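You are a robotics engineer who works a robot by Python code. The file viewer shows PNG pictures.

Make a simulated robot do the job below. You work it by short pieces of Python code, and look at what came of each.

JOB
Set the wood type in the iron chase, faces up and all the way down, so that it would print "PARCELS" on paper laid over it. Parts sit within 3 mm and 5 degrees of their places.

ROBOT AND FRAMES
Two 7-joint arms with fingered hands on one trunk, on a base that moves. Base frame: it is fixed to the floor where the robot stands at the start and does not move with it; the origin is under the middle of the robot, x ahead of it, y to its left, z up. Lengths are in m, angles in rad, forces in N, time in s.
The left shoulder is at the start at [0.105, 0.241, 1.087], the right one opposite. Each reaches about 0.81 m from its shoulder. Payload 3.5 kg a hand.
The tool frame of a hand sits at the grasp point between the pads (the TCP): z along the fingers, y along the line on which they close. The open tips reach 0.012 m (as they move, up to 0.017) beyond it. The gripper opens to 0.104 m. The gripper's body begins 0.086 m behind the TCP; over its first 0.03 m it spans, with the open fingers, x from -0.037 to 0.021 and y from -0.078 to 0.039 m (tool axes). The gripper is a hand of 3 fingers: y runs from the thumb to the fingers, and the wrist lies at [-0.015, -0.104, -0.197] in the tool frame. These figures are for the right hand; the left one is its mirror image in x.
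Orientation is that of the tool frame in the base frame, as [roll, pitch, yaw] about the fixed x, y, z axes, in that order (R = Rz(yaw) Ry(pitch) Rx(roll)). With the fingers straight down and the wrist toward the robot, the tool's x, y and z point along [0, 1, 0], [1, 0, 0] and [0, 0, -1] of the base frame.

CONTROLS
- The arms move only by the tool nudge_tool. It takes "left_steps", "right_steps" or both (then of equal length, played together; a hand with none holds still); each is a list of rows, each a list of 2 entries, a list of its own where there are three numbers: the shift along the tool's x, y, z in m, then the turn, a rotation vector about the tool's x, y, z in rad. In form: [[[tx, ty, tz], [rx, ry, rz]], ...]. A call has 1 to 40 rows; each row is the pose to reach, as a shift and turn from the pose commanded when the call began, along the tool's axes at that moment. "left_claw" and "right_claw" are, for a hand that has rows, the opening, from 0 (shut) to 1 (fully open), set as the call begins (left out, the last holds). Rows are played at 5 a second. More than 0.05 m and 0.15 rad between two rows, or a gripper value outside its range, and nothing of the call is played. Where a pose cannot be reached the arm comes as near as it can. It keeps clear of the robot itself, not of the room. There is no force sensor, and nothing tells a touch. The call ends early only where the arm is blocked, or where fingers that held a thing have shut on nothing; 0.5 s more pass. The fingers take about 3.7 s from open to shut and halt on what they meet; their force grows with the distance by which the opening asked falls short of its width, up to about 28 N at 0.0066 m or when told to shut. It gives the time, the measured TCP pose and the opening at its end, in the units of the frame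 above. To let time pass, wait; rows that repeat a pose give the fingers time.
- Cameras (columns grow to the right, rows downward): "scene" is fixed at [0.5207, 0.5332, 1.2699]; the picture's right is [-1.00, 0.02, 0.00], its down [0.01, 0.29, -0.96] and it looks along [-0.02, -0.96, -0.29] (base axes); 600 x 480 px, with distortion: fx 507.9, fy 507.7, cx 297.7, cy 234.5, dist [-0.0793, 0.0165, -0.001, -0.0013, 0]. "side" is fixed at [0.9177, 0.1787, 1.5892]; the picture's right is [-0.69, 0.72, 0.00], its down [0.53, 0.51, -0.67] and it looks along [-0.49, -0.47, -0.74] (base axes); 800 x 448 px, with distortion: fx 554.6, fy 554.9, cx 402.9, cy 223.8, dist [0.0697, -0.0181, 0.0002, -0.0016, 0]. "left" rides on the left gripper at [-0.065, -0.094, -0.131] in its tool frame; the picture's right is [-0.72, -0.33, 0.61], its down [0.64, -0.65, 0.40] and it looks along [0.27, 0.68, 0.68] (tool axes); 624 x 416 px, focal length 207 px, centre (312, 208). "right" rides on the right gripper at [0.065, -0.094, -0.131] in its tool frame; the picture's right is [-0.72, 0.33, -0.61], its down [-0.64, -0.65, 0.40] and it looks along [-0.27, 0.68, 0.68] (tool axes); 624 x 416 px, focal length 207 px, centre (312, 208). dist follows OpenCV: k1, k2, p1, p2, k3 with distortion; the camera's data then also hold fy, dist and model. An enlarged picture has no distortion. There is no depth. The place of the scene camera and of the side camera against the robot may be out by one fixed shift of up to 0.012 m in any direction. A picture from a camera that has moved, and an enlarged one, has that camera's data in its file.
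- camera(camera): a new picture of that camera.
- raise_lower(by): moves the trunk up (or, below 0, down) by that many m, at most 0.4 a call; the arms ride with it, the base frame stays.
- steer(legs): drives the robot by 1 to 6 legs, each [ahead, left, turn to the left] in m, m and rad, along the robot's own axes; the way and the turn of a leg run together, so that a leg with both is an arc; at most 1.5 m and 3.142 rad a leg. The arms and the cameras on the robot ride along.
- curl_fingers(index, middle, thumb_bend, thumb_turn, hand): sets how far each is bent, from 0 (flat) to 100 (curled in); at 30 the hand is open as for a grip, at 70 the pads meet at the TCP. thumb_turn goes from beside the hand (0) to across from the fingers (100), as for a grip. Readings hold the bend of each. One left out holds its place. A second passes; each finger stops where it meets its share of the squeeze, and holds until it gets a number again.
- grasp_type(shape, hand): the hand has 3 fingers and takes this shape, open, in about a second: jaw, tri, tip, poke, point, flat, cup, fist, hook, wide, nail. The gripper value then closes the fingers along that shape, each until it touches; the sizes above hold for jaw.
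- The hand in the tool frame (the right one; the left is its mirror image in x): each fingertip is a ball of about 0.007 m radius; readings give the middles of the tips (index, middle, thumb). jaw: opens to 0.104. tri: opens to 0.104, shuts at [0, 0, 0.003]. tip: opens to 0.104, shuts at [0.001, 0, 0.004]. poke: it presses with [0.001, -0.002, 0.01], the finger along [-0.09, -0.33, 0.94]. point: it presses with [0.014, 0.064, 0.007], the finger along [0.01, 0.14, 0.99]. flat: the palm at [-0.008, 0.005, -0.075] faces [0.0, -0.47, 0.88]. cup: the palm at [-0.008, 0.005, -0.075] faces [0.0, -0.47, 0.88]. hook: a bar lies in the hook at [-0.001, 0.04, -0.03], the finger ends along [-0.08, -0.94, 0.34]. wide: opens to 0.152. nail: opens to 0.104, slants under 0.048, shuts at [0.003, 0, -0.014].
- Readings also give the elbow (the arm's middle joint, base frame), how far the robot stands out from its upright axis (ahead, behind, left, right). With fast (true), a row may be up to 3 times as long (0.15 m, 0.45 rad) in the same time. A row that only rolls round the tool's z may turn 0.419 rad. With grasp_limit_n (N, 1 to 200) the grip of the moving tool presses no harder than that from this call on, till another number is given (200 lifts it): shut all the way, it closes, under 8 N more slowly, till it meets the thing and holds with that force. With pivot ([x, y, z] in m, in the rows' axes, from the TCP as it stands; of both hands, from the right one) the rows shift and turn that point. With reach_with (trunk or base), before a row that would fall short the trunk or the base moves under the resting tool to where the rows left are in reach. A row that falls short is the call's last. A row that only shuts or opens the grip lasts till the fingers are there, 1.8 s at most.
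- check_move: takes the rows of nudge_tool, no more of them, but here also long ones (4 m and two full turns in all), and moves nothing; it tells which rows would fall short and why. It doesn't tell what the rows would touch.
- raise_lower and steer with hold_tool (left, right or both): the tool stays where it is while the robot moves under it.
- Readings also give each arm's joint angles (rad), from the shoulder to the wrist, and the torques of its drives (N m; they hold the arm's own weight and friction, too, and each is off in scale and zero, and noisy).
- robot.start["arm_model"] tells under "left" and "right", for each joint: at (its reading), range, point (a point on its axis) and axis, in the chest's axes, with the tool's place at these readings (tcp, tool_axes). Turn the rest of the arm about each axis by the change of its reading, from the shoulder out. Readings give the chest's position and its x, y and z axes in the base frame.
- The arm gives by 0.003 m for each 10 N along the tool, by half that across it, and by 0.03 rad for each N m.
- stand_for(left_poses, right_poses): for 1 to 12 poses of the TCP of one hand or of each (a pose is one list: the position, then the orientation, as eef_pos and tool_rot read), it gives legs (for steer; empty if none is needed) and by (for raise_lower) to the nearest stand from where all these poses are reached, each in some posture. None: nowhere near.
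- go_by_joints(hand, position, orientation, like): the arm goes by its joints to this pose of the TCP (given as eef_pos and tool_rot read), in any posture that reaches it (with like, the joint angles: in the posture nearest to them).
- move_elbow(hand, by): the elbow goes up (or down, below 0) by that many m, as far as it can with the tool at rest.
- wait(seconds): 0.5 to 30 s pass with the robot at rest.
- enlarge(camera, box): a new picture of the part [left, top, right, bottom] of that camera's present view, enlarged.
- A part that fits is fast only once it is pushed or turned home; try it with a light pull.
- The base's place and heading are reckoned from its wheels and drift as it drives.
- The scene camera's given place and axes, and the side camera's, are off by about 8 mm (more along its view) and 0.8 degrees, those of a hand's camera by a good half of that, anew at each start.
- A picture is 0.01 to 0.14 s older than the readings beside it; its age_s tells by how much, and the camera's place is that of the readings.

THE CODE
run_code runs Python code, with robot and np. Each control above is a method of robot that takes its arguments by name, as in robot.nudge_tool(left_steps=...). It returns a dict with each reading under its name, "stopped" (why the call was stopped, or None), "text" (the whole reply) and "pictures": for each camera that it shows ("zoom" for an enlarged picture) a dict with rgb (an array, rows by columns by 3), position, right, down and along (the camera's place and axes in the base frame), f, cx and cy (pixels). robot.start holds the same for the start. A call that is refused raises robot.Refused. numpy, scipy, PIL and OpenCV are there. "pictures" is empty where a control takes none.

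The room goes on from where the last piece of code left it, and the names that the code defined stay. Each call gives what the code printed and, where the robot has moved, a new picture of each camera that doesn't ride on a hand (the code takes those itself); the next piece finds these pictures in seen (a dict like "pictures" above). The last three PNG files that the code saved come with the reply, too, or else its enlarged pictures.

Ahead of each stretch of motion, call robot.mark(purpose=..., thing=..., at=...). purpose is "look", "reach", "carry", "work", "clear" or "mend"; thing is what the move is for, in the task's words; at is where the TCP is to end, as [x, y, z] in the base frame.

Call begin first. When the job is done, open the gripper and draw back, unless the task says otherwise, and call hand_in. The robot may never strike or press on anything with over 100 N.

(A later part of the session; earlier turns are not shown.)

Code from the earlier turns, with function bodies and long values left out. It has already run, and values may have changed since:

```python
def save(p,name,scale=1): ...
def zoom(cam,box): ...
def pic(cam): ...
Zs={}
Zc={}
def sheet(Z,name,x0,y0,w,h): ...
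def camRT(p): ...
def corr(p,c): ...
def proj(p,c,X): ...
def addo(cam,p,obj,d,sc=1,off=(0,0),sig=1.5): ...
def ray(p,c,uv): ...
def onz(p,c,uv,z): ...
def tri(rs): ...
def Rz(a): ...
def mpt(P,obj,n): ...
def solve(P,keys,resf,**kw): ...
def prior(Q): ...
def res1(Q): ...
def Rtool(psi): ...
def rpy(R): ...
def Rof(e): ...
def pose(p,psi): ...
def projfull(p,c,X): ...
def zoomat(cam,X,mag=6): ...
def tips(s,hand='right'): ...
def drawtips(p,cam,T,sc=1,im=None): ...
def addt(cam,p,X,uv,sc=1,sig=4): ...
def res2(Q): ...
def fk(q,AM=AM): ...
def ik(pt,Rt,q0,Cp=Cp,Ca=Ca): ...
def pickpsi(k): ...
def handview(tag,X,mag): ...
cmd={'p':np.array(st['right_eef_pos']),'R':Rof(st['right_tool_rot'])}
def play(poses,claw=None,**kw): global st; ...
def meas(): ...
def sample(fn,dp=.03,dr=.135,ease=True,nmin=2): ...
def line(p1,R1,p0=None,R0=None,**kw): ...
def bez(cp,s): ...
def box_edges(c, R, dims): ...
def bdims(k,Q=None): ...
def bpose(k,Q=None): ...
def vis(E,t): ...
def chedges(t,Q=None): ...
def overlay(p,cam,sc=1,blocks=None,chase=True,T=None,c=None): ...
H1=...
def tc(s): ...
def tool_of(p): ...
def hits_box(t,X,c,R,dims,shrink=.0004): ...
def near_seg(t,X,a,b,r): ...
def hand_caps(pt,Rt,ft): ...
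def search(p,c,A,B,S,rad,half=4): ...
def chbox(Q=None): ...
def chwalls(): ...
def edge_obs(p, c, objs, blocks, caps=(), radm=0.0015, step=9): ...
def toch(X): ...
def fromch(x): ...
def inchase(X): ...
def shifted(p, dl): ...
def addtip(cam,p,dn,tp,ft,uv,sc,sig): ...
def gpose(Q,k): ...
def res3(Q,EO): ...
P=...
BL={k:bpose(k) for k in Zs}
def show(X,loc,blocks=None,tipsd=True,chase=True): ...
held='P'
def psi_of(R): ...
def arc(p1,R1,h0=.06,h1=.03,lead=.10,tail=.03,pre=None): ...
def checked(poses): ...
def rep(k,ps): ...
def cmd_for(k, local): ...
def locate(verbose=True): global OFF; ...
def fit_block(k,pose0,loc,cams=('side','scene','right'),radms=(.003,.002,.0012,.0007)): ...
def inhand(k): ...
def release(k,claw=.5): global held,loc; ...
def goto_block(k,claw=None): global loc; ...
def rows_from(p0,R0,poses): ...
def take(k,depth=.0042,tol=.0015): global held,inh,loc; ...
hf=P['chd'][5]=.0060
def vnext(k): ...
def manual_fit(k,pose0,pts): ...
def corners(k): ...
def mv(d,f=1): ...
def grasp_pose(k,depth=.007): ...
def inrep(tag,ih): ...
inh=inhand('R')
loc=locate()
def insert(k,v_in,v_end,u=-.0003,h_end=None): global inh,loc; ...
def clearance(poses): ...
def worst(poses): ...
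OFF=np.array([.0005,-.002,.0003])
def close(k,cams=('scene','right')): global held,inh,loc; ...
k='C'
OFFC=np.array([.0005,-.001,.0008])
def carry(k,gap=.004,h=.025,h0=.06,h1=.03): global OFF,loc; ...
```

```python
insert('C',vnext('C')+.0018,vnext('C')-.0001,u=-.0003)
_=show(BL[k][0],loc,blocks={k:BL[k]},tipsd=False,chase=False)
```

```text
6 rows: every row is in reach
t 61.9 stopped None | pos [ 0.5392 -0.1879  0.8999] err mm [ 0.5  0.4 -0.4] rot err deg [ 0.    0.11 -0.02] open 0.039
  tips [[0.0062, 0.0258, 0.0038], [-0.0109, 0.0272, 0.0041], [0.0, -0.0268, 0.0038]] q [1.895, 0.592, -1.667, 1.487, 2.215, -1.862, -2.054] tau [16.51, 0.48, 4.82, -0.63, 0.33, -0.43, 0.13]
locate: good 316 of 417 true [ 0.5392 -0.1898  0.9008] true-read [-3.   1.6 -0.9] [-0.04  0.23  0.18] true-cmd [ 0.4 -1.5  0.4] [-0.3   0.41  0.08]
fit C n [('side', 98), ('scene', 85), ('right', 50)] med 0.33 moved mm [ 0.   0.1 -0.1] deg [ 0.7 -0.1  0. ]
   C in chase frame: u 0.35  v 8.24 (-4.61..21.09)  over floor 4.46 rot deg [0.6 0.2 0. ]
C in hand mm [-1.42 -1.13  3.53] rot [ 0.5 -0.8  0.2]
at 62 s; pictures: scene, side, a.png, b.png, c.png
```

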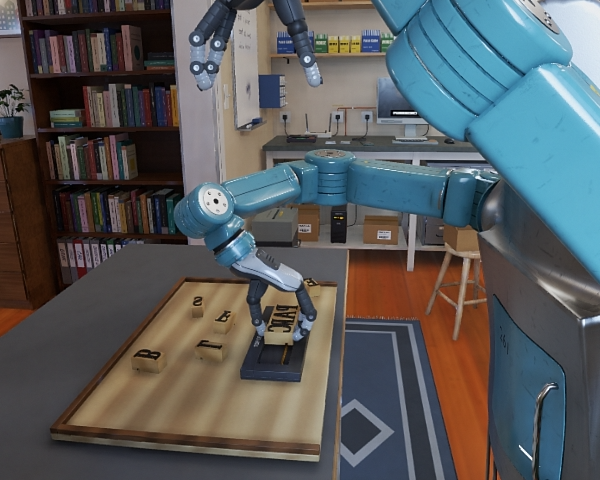

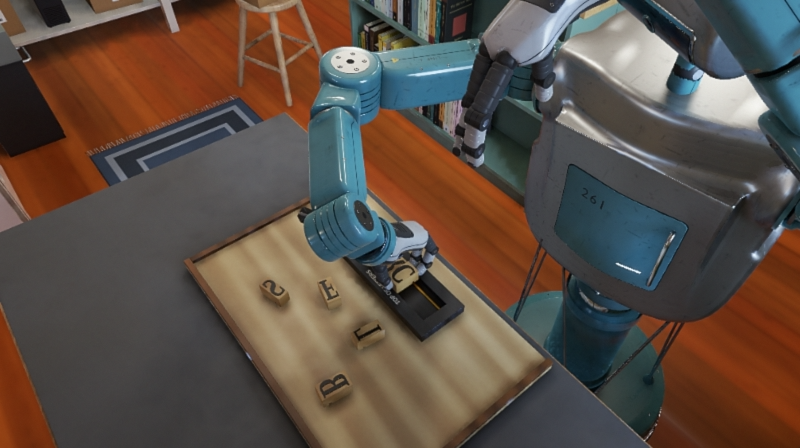

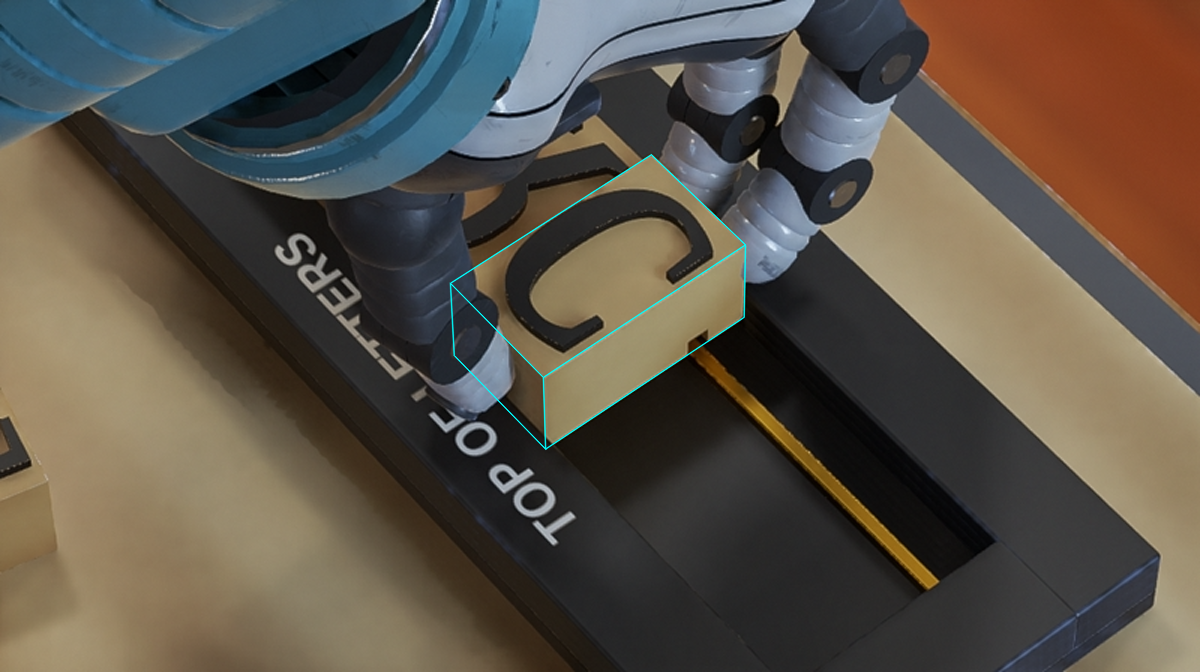

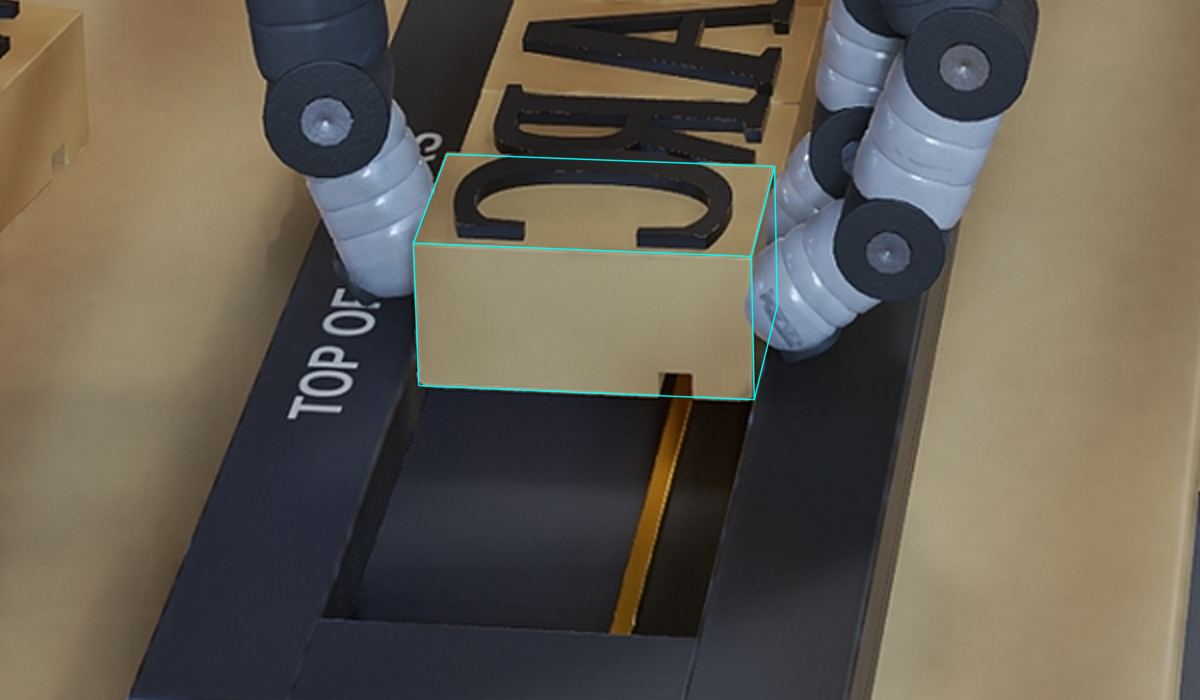

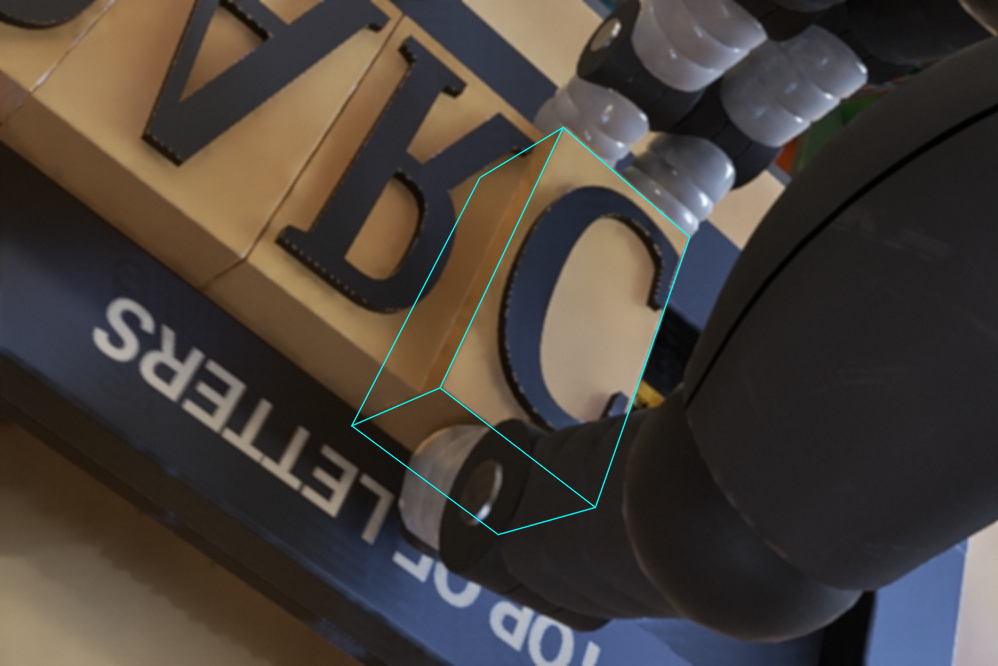

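```python
release('C',.55)
_=show(BL[k][0],loc,blocks={k:BL[k]},tipsd=False,chase=False)
save(Zs['E'],'a.png',1.5);save(H1['E'],'c.png',1.6)
```

```text
t 63.2 stopped None | pos [ 0.5392 -0.1878  0.9   ] err mm [ 0.5  0.5 -0.3] rot err deg [ 0.    0.11 -0.14] open 0.0567
  tips [[0.0058, 0.0349, 0.0043], [-0.011, 0.0349, 0.0046], [0.0002, -0.0365, 0.0031]] q [1.894, 0.592, -1.667, 1.485, 2.215, -1.862, -2.054] tau [16.49, -0.07, 4.81, -0.47, 0.35, -0.39, 0.14]
locate: good 323 of 416 true [ 0.5392 -0.1897  0.9008] true-read [-3.1  1.6 -0.9] [-0.06  0.23  0.2 ] true-cmd [ 0.4 -1.4  0.5] [-0.33  0.4   0.08]
fit C n [('side', 98), ('scene', 74), ('right', 34)] med 0.25 moved mm [-0.1 -0.   0. ] deg [0.2 0.3 0.2]
   C in chase frame: u 0.13  v 8.24 (-4.61..21.09)  over floor 0.04 rot deg [0.2 0.4 0.2]
at 63 s; pictures: scene, side, b.png, a.png, c.png
```

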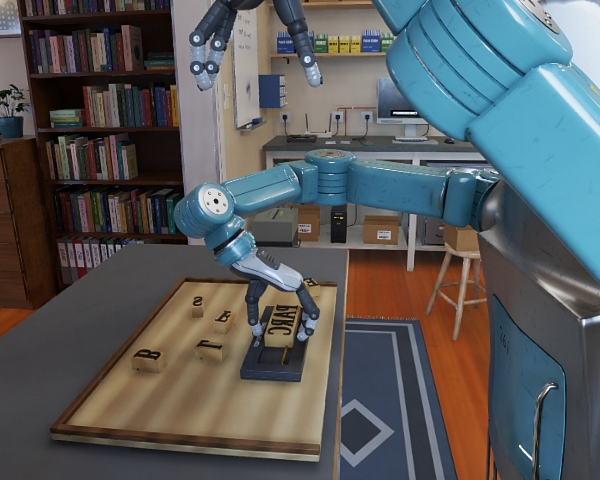

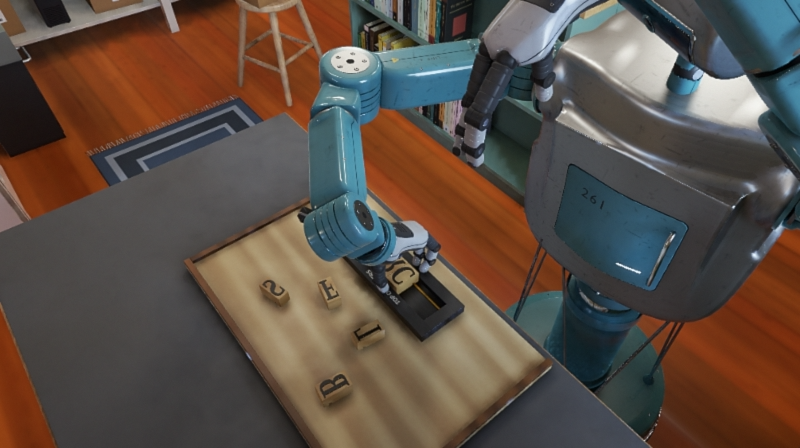

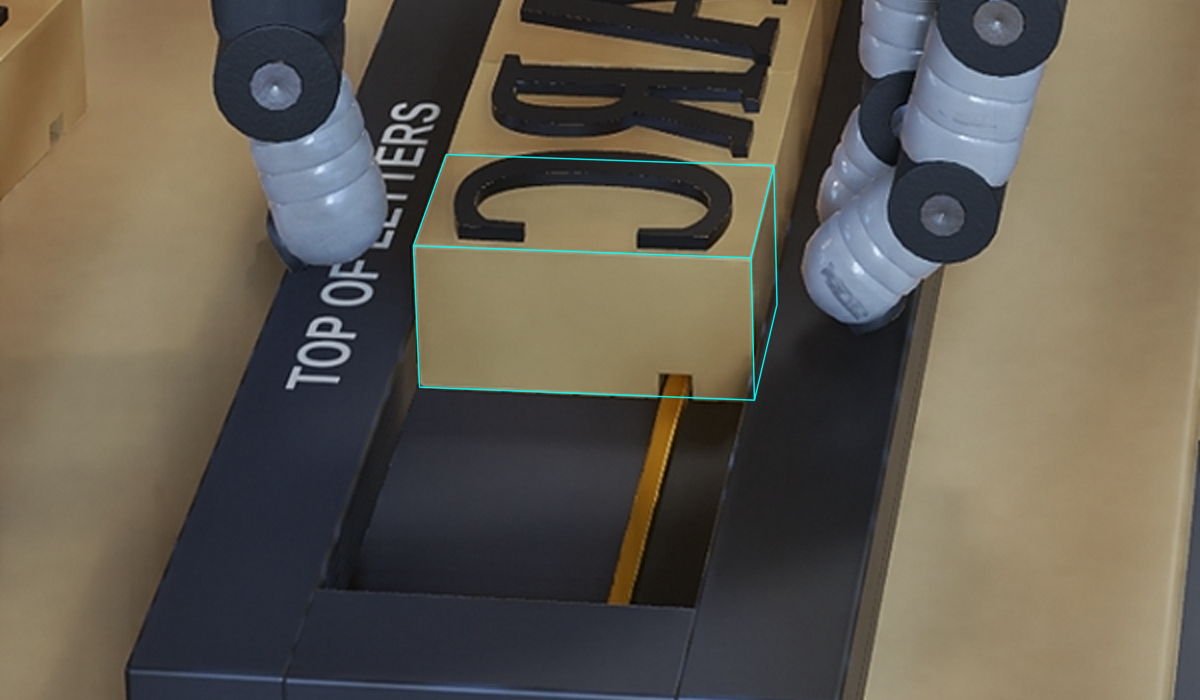

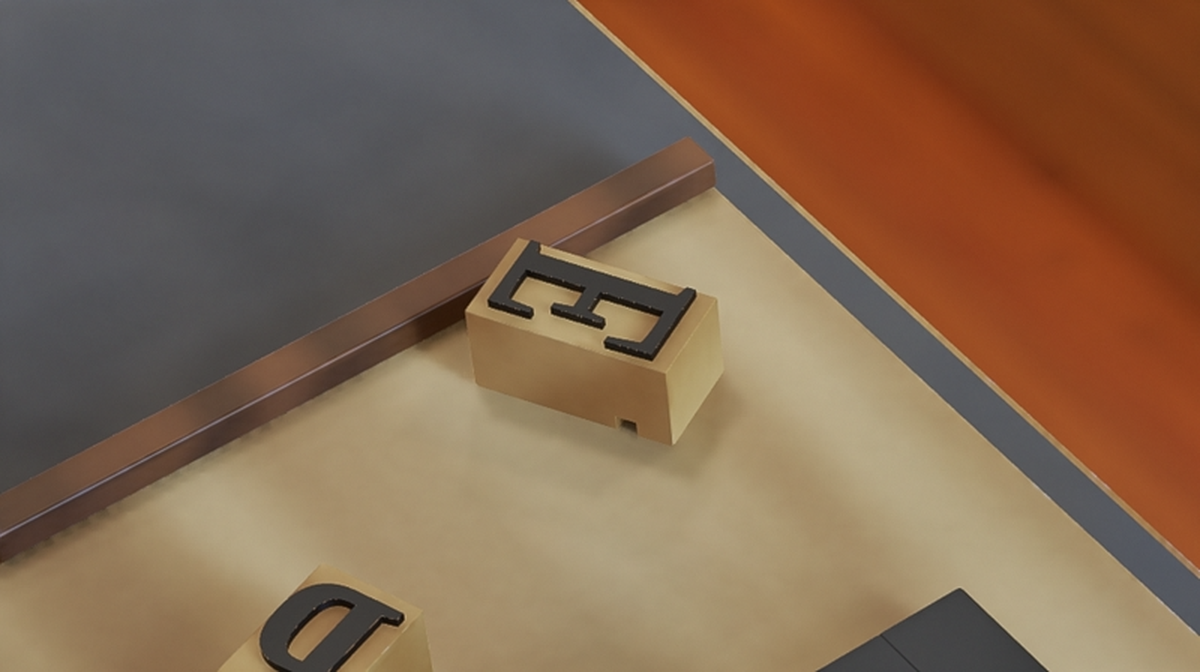

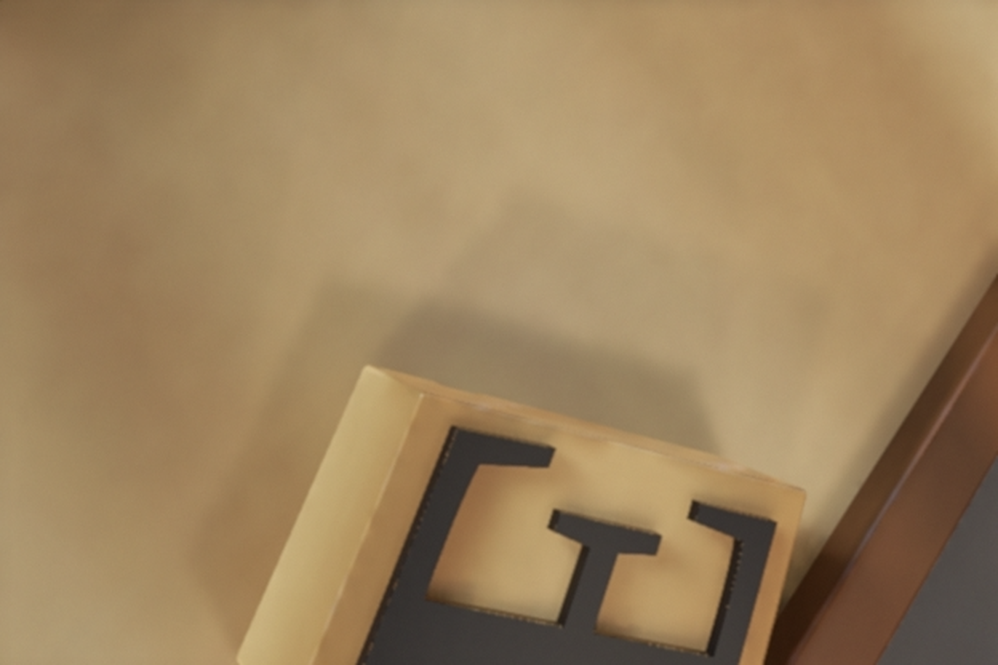

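```python
z0=P['z0'][0]
rt=tri([ray(Zs['E'],P['side'],np.array((714,161))/1.5),ray(Zc['E'],P['scene'],np.array((360,126))+(100,90))]);print('rim height',rt[2]-z0)
ra,rb=[onz(Zs['E'],P['side'],np.array(uv)/1.5,z0) for uv in [(716,187),(0,564)]]
print(ra,rb,onz(Zs['E'],P['side'],np.array((0,537))/1.5,rt[2]),rt)
k='E';g,Rg=grasp_pose(k,.004)
la,lb=[Rg.T@(x-g) for x in (ra,rb)];print('rim on thumb line at tool y',la[1]+(lb[1]-la[1])*(0-la[0])/(lb[0]-la[0]),'slope',(lb[1]-la[1])/(lb[0]-la[0]),'block',Rg.T@(BL[k][0]-g))
gE=g+Rg@[0,.0035,0];OFF=np.array([0,.0003,.0012])
robot.mark(purpose='reach',thing='wood type E',at=[float(a) for a in gE])
play(checked(arc(gE+[0,0,.022]-OFF,Rg,.055,.025)))
loc=locate();print('want',gE)
_=show(BL[k][0]+[0,0,.02],loc)
```

```text
rim height 0.007857496204150327
[ 0.4306 -0.4232  0.8727] [ 0.5997 -0.445   0.8727] [ 0.5988 -0.4439  0.8806] [ 0.4304 -0.4231  0.8806]
rim on thumb line at tool y -0.03513327639216083 slope 0.5405021607411566 block [-0.0023 -0.001   0.0206]
13 rows: every row is in reach
t 66.1 stopped None | pos [ 0.4816 -0.3968  0.9132] err mm [ 0.6 -1.  -0.9] rot err deg [-0.03 -0.01 -0.24] open 0.0566
  tips [[0.0058, 0.0349, 0.0043], [-0.011, 0.0349, 0.0046], [0.0002, -0.0365, 0.0031]] q [1.913, 1.417, -1.611, 1.684, 2.239, -1.676, -1.614] tau [8.93, -0.56, 4.73, -0.68, 0.51, -0.08, 0.07]
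locate: good 68 of 75 true [ 0.4826 -0.396   0.9134] true-read [-0.7  3.9  2.3] [-0.    0.04  0.15] true-cmd [ 1.7 -0.3 -0.7] [-0.14  0.18  0.02]
want [ 0.481  -0.3955  0.8933]
at 66 s; pictures: scene, side, a.png, b.png, c.png
```

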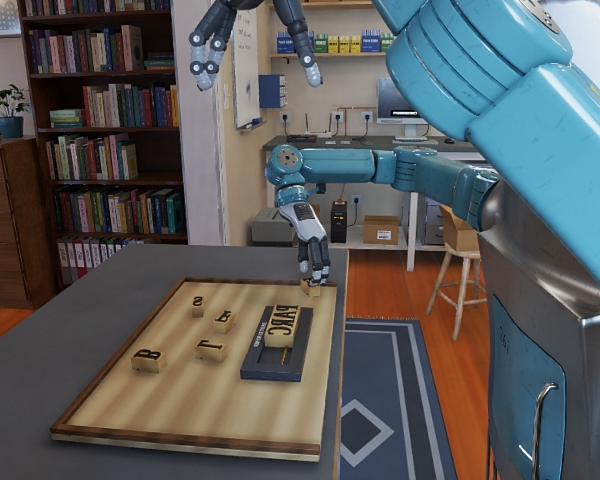

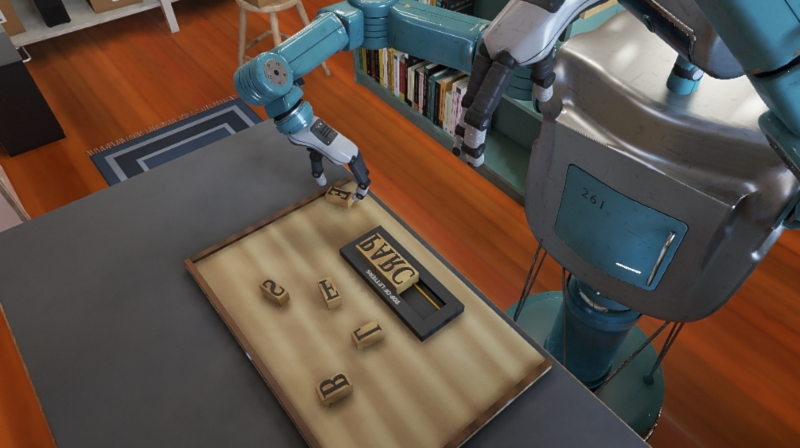

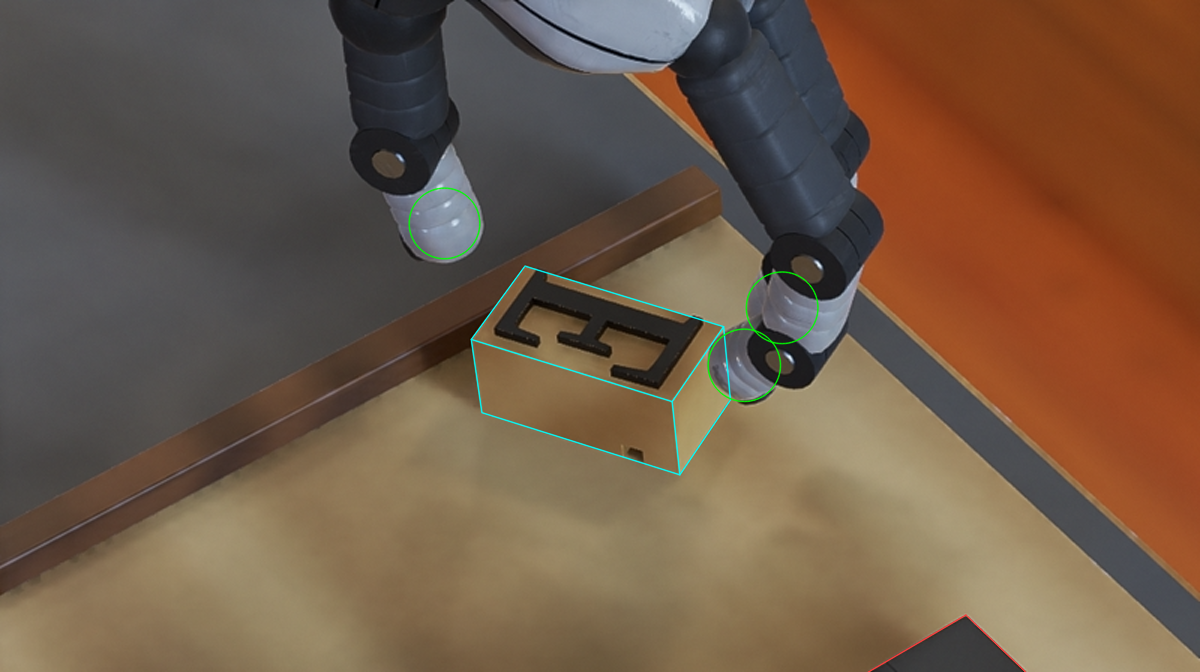

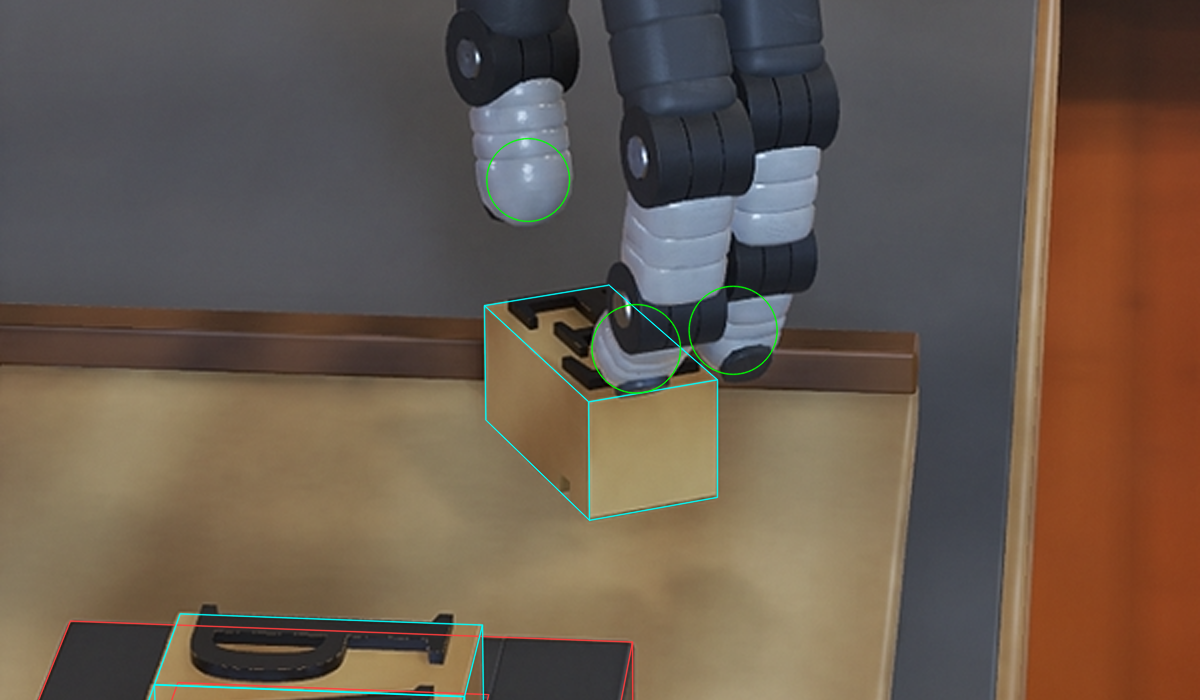

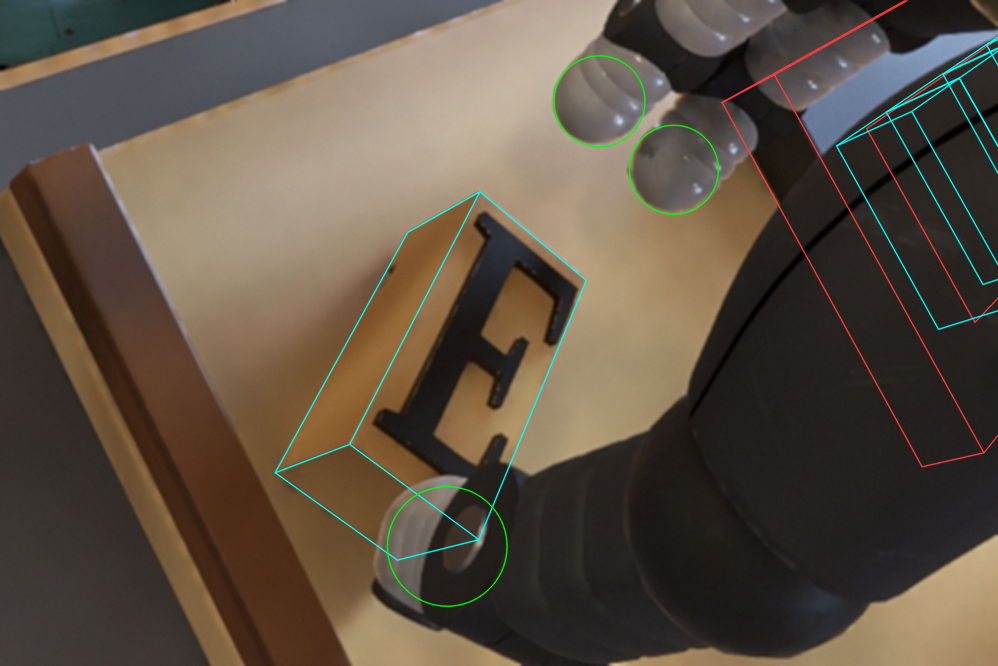

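```python
off=loc[0]-cmd['p'];g=g+Rg@[-.0011,0,0]
play(line(g+Rg@[0,.003,-.0008]-off,Rg,dp=.012))
loc=locate();print(np.round(Rg.T@(loc[0]-g)*1e3,1));off=loc[0]-cmd['p']
play([(g+Rg@np.array(d)-off,Rg) for d in ([0,.004,-.0008],[0,.006,-.0008],[0,.0075,-.0003],[0,.0075,.002],[0,.0075,.0036])],claw=.46)
c,R=BL['E'];held='E'
pm=cmd['p']+off;loc_=(pm,Rg,None,None)
BL['E']=fit_block('E',(c+Rg@[0,.006,0],R),loc_,('side','scene'));held=None
OFF=off;loc=locate();inrep('E',inhand('E'))
_=show(BL[k][0]+[0,0,.01],loc,blocks={k:BL[k]},chase=False)
```

```text
t 67.3 stopped None | pos [ 0.4794 -0.3955  0.8958] err mm [-1.1 -0.2  1. ] rot err deg [ 0.01 -0.12 -0.13] open 0.0566
  tips [[0.0058, 0.0349, 0.0043], [-0.011, 0.0349, 0.0046], [0.0002, -0.0365, 0.0031]] q [1.874, 1.421, -1.625, 1.695, 2.225, -1.632, -1.642] tau [8.68, -0.12, 4.81, -0.26, 0.41, -0.06, 0.19]
locate: good 53 of 56 true [ 0.482  -0.3948  0.8955] true-read [-0.4  2.9  2.1] [ 0.04 -0.02  0.1 ] true-cmd [1.4 0.4 0.7] [-0.12  0.1   0.02]
[-0.   3.7 -2.2]
t 68.5 stopped None | pos [ 0.4809 -0.3919  0.889 ] err mm [ 1.7 -0.1 -0. ] rot err deg [-0.1  -0.16 -0.13] open 0.0475
  tips [[0.0056, 0.0308, 0.0037], [-0.0101, 0.0312, 0.0036], [0.0003, -0.0315, 0.0029]] q [1.862, 1.424, -1.627, 1.712, 2.22, -1.613, -1.639] tau [8.36, -0.86, 4.9, -0.66, 0.44, -0.07, 0.07]
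fit E n [('side', 92), ('scene', 32)] med 0.19 moved mm [-0.5  2.3  0.3] deg [ 0.1  0.  -1.5]
locate: good 51 of 55 true [ 0.4807 -0.3906  0.8902] true-read [ 0.6  4.  -0.3] [-0.11  0.01  0.12] true-cmd [1.5 1.2 1.2] [-0.11  0.1   0.06]
E in hand mm [-1.17 -0.84  3.13] rot [-0.2 -0.2  1.6]
at 69 s; pictures: scene, side, a.png, b.png, c.png
```

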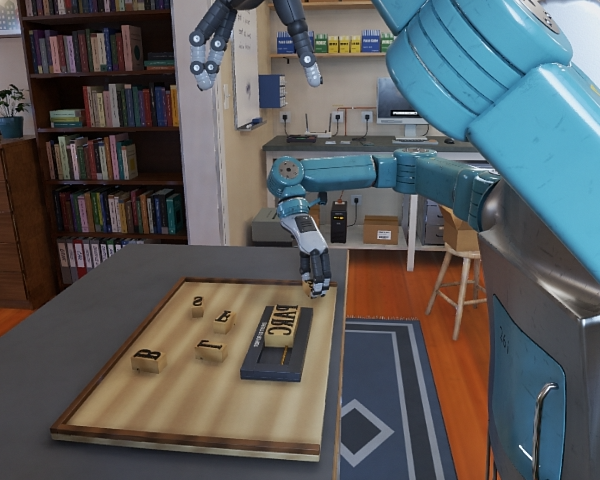

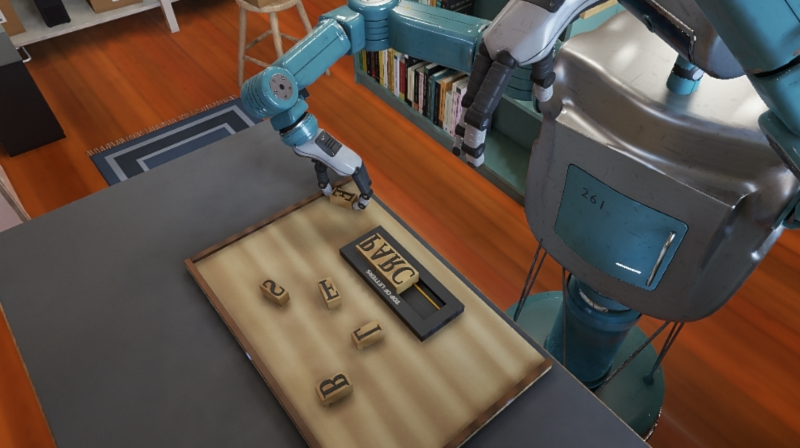

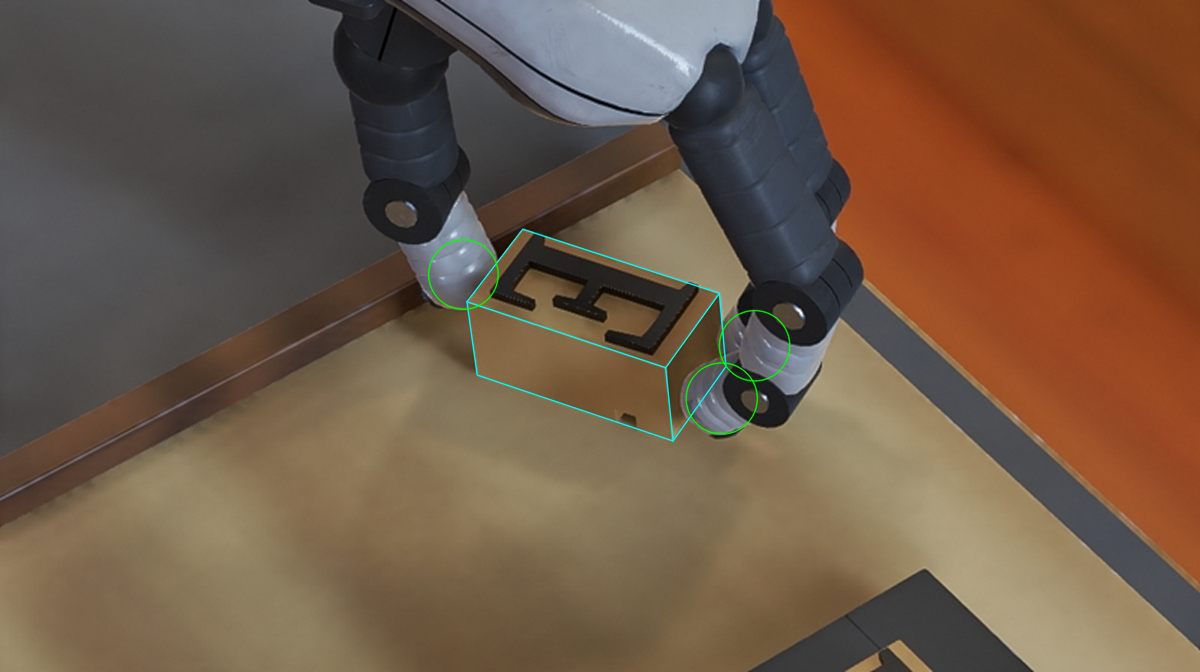

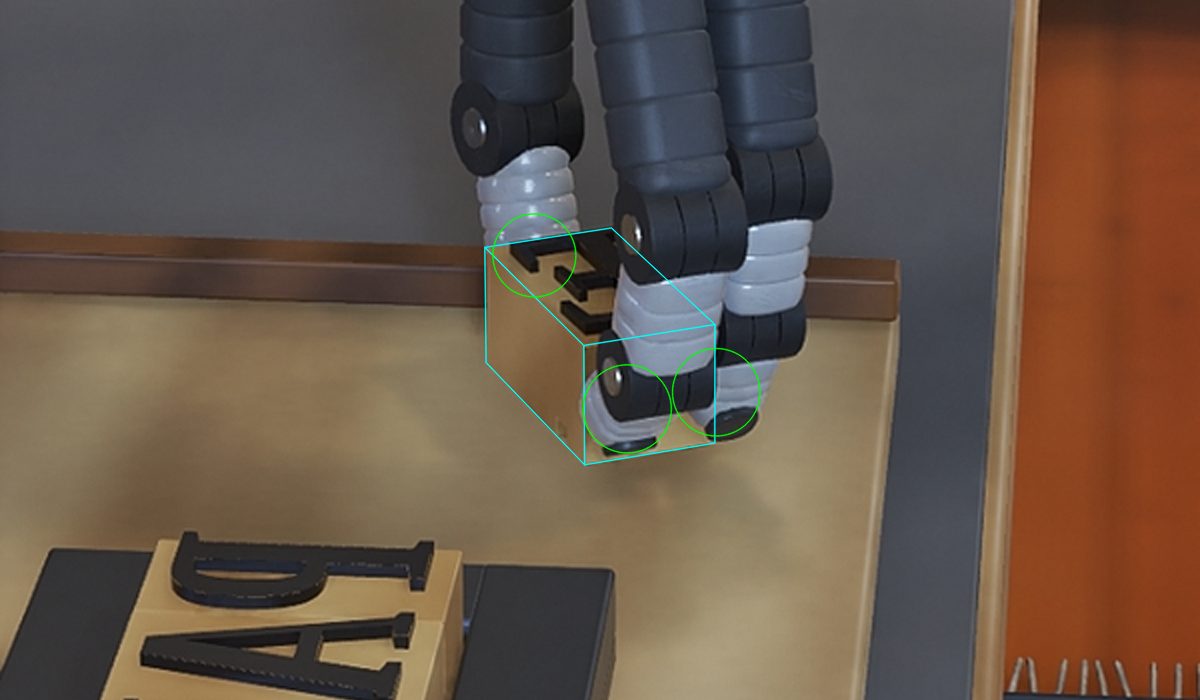

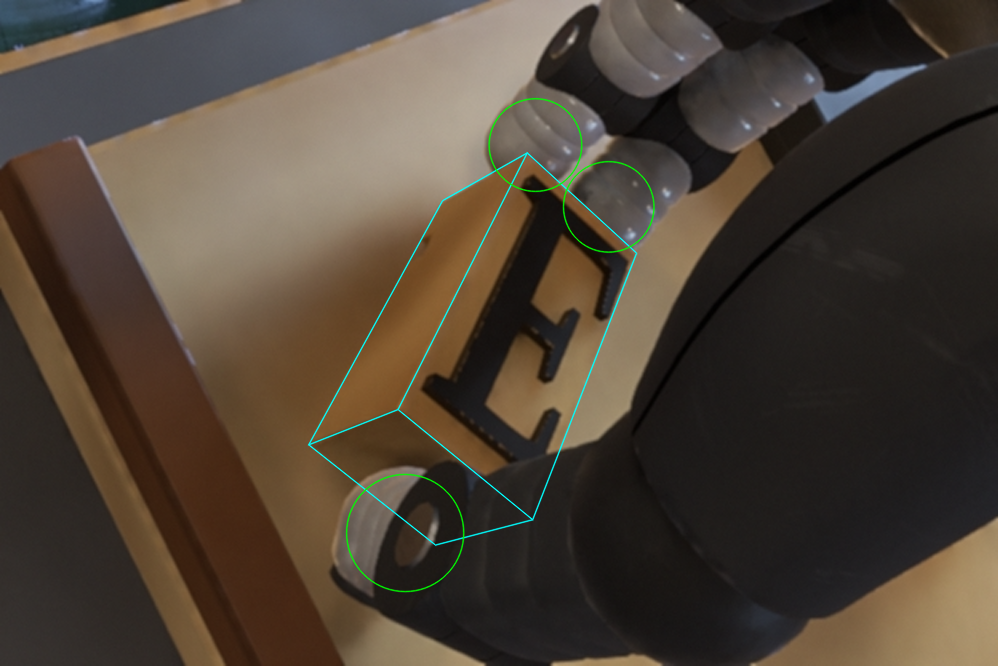

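```python
close('E',('side','scene','right'))
_=show(BL[k][0]+[0,0,.01],loc,blocks={k:BL[k]},chase=False,tipsd=False)
def lowest(k,path):
    # least height of the held block's underside over other blocks it passes, mm
    dm=bdims(k);G=np.array([[a*dm[0]/2,b*dm[1]/2,0] for a in np.linspace(-1.6,1.6,9) for b in (-1,0,1)]);m=1
    ps=[(cmd['p'],cmd['R'])]+path
    for (pa,Ra),(pb,Rb) in zip(ps,ps[1:]):
        for f in (.25,.5,.75,1):
            X=pa+(pb-pa)*f+(inh[0]+G@inh[1].T)@(Ra if f<.5 else Rb).T
            for j,(c,R) in BL.items():
                if j==k: continue
                Y=(X-c)@R;ok=(np.abs(Y[:,0])<dm[0]/2+.003)&(np.abs(Y[:,1])<P[j][3]/2+.003)
                if ok.any(): m=min(m,Y[ok,2].min()-.0228)
    return round(m*1e3,1)
p1,R1=cmd_for(k,[0,vnext(k)+.004,hf+.025])
print(lowest(k,arc(p1,R1,.065,.05)),lowest(k,arc(p1,R1,.06,.03)))
```

```text
t 69.6 stopped None | pos [ 0.481  -0.3919  0.889 ] err mm [ 1.8 -0.1 -0. ] rot err deg [-0.1  -0.16 -0.13] open 0.0391
  tips [[0.006, 0.0268, 0.0046], [-0.0108, 0.0265, 0.0037], [-0.0006, -0.0277, 0.0028]] q [1.862, 1.424, -1.627, 1.712, 2.22, -1.613, -1.639] tau [8.81, -0.2, 5.06, -0.45, 0.47, -0.13, 0.16]
fit E n [('side', 67), ('scene', 38), ('right', 96)] med 0.28 moved mm [ 0.4 -0.2  0.2] deg [0.1 0.1 0. ]
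E in hand mm [-1.46 -1.13  2.93] rot [-0.3 -0.1  1.5]
0.8 0.8
at 70 s; pictures: scene, side, a.png, b.png, c.png
```

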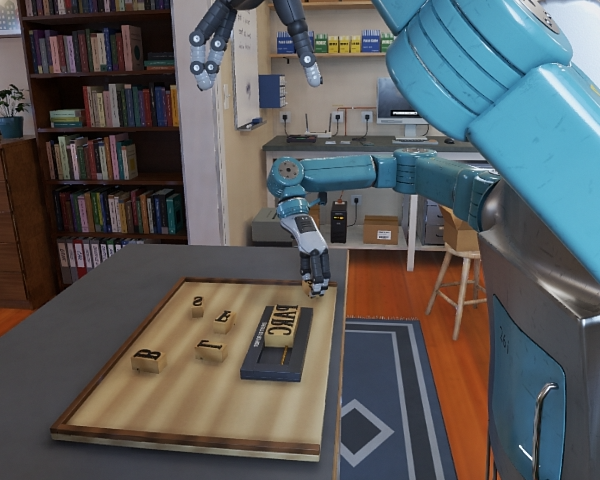

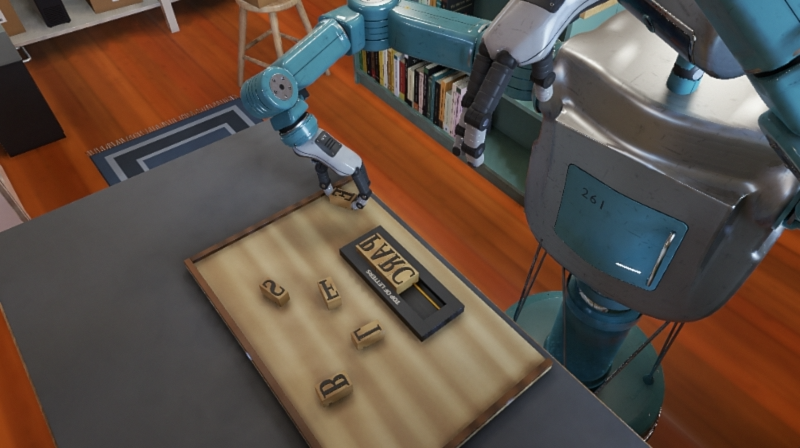

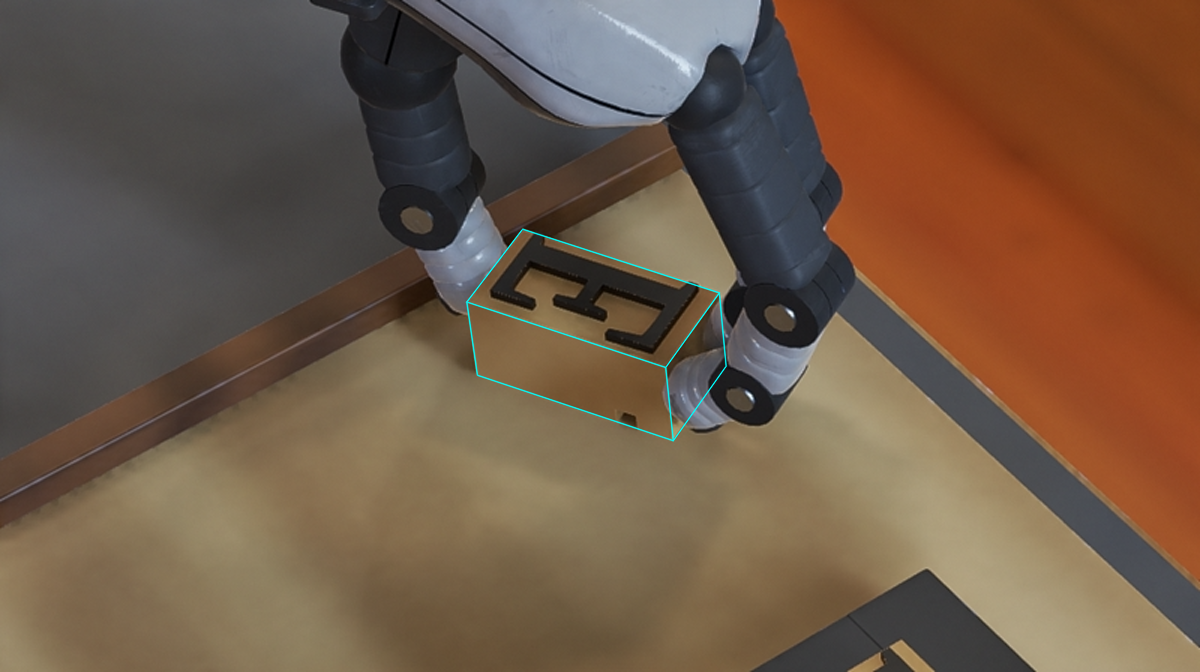

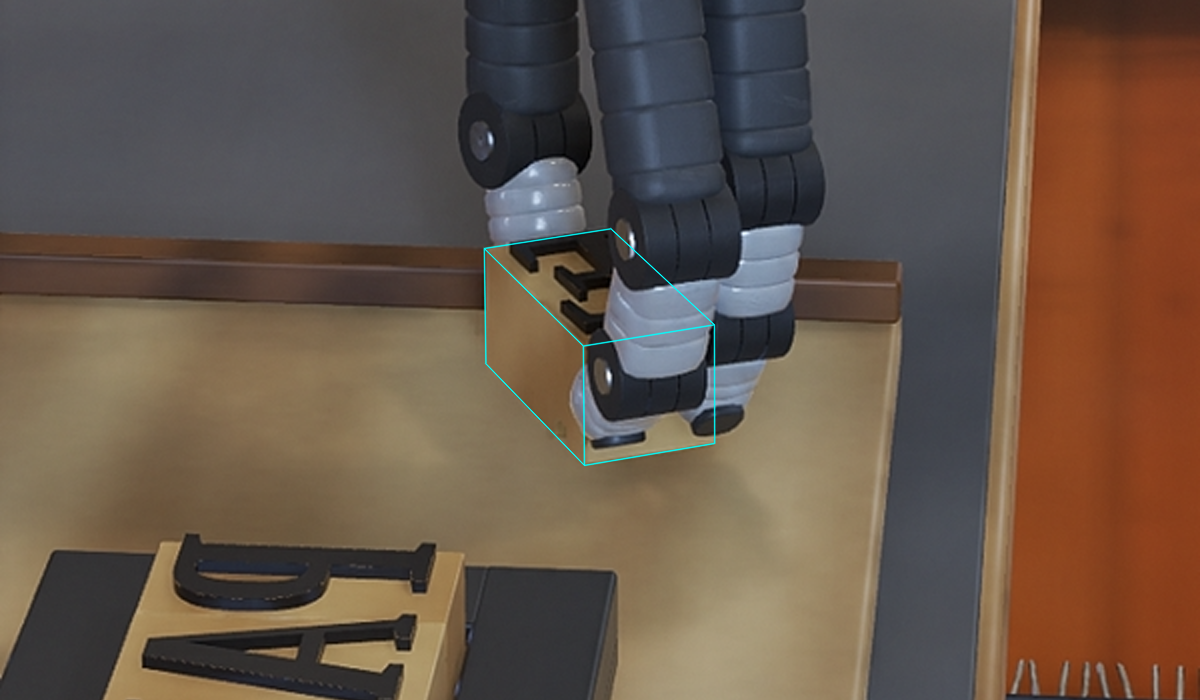

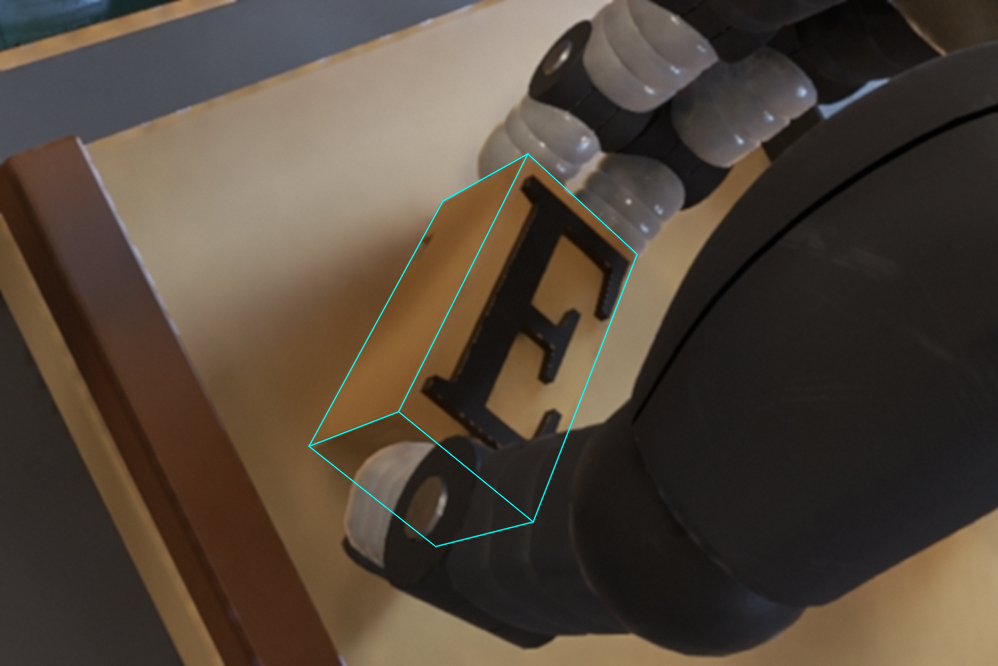

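```python
carry('E',gap=.005,h=.026,h0=.065,h1=.05)
_=show(BL[k][0],loc,blocks={k:BL[k]},tipsd=False)
```

```text
15 rows: every row is in reach
t 73.1 stopped None | pos [ 0.5433 -0.1599  0.9202] err mm [ 1.4 -0.2 -0.7] rot err deg [-0.21 -0.34 -0.15] open 0.0385
  tips [[0.006, 0.0268, 0.0046], [-0.0108, 0.0265, 0.0037], [-0.0006, -0.0277, 0.0028]] q [1.908, 0.51, -1.62, 1.45, 2.224, -1.885, -2.005] tau [16.84, 0.54, 4.86, -0.43, 0.35, -0.26, 0.19]
locate: good 286 of 311 true [ 0.5431 -0.1613  0.9209] true-read [-2.7  1.7 -0.5] [0.24 0.31 0.15] true-cmd [ 1.1 -1.6  0. ] [-0.22 -0.09  0.08]
fit E n [('side', 102), ('scene', 111), ('right', 97)] med 0.45 moved mm [-0.3  0.1 -0.8] deg [-0.  -0.1  0.4]
   E in chase frame: u 0.43  v 36.98 (25.62..48.34)  over floor 24.40 rot deg [-0.1 -0.2  0.4]
E in hand mm [-1.53 -0.84  3.74] rot [-0.2 -0.1  1.2]
at 73 s; pictures: scene, side, a.png, b.png, c.png
```

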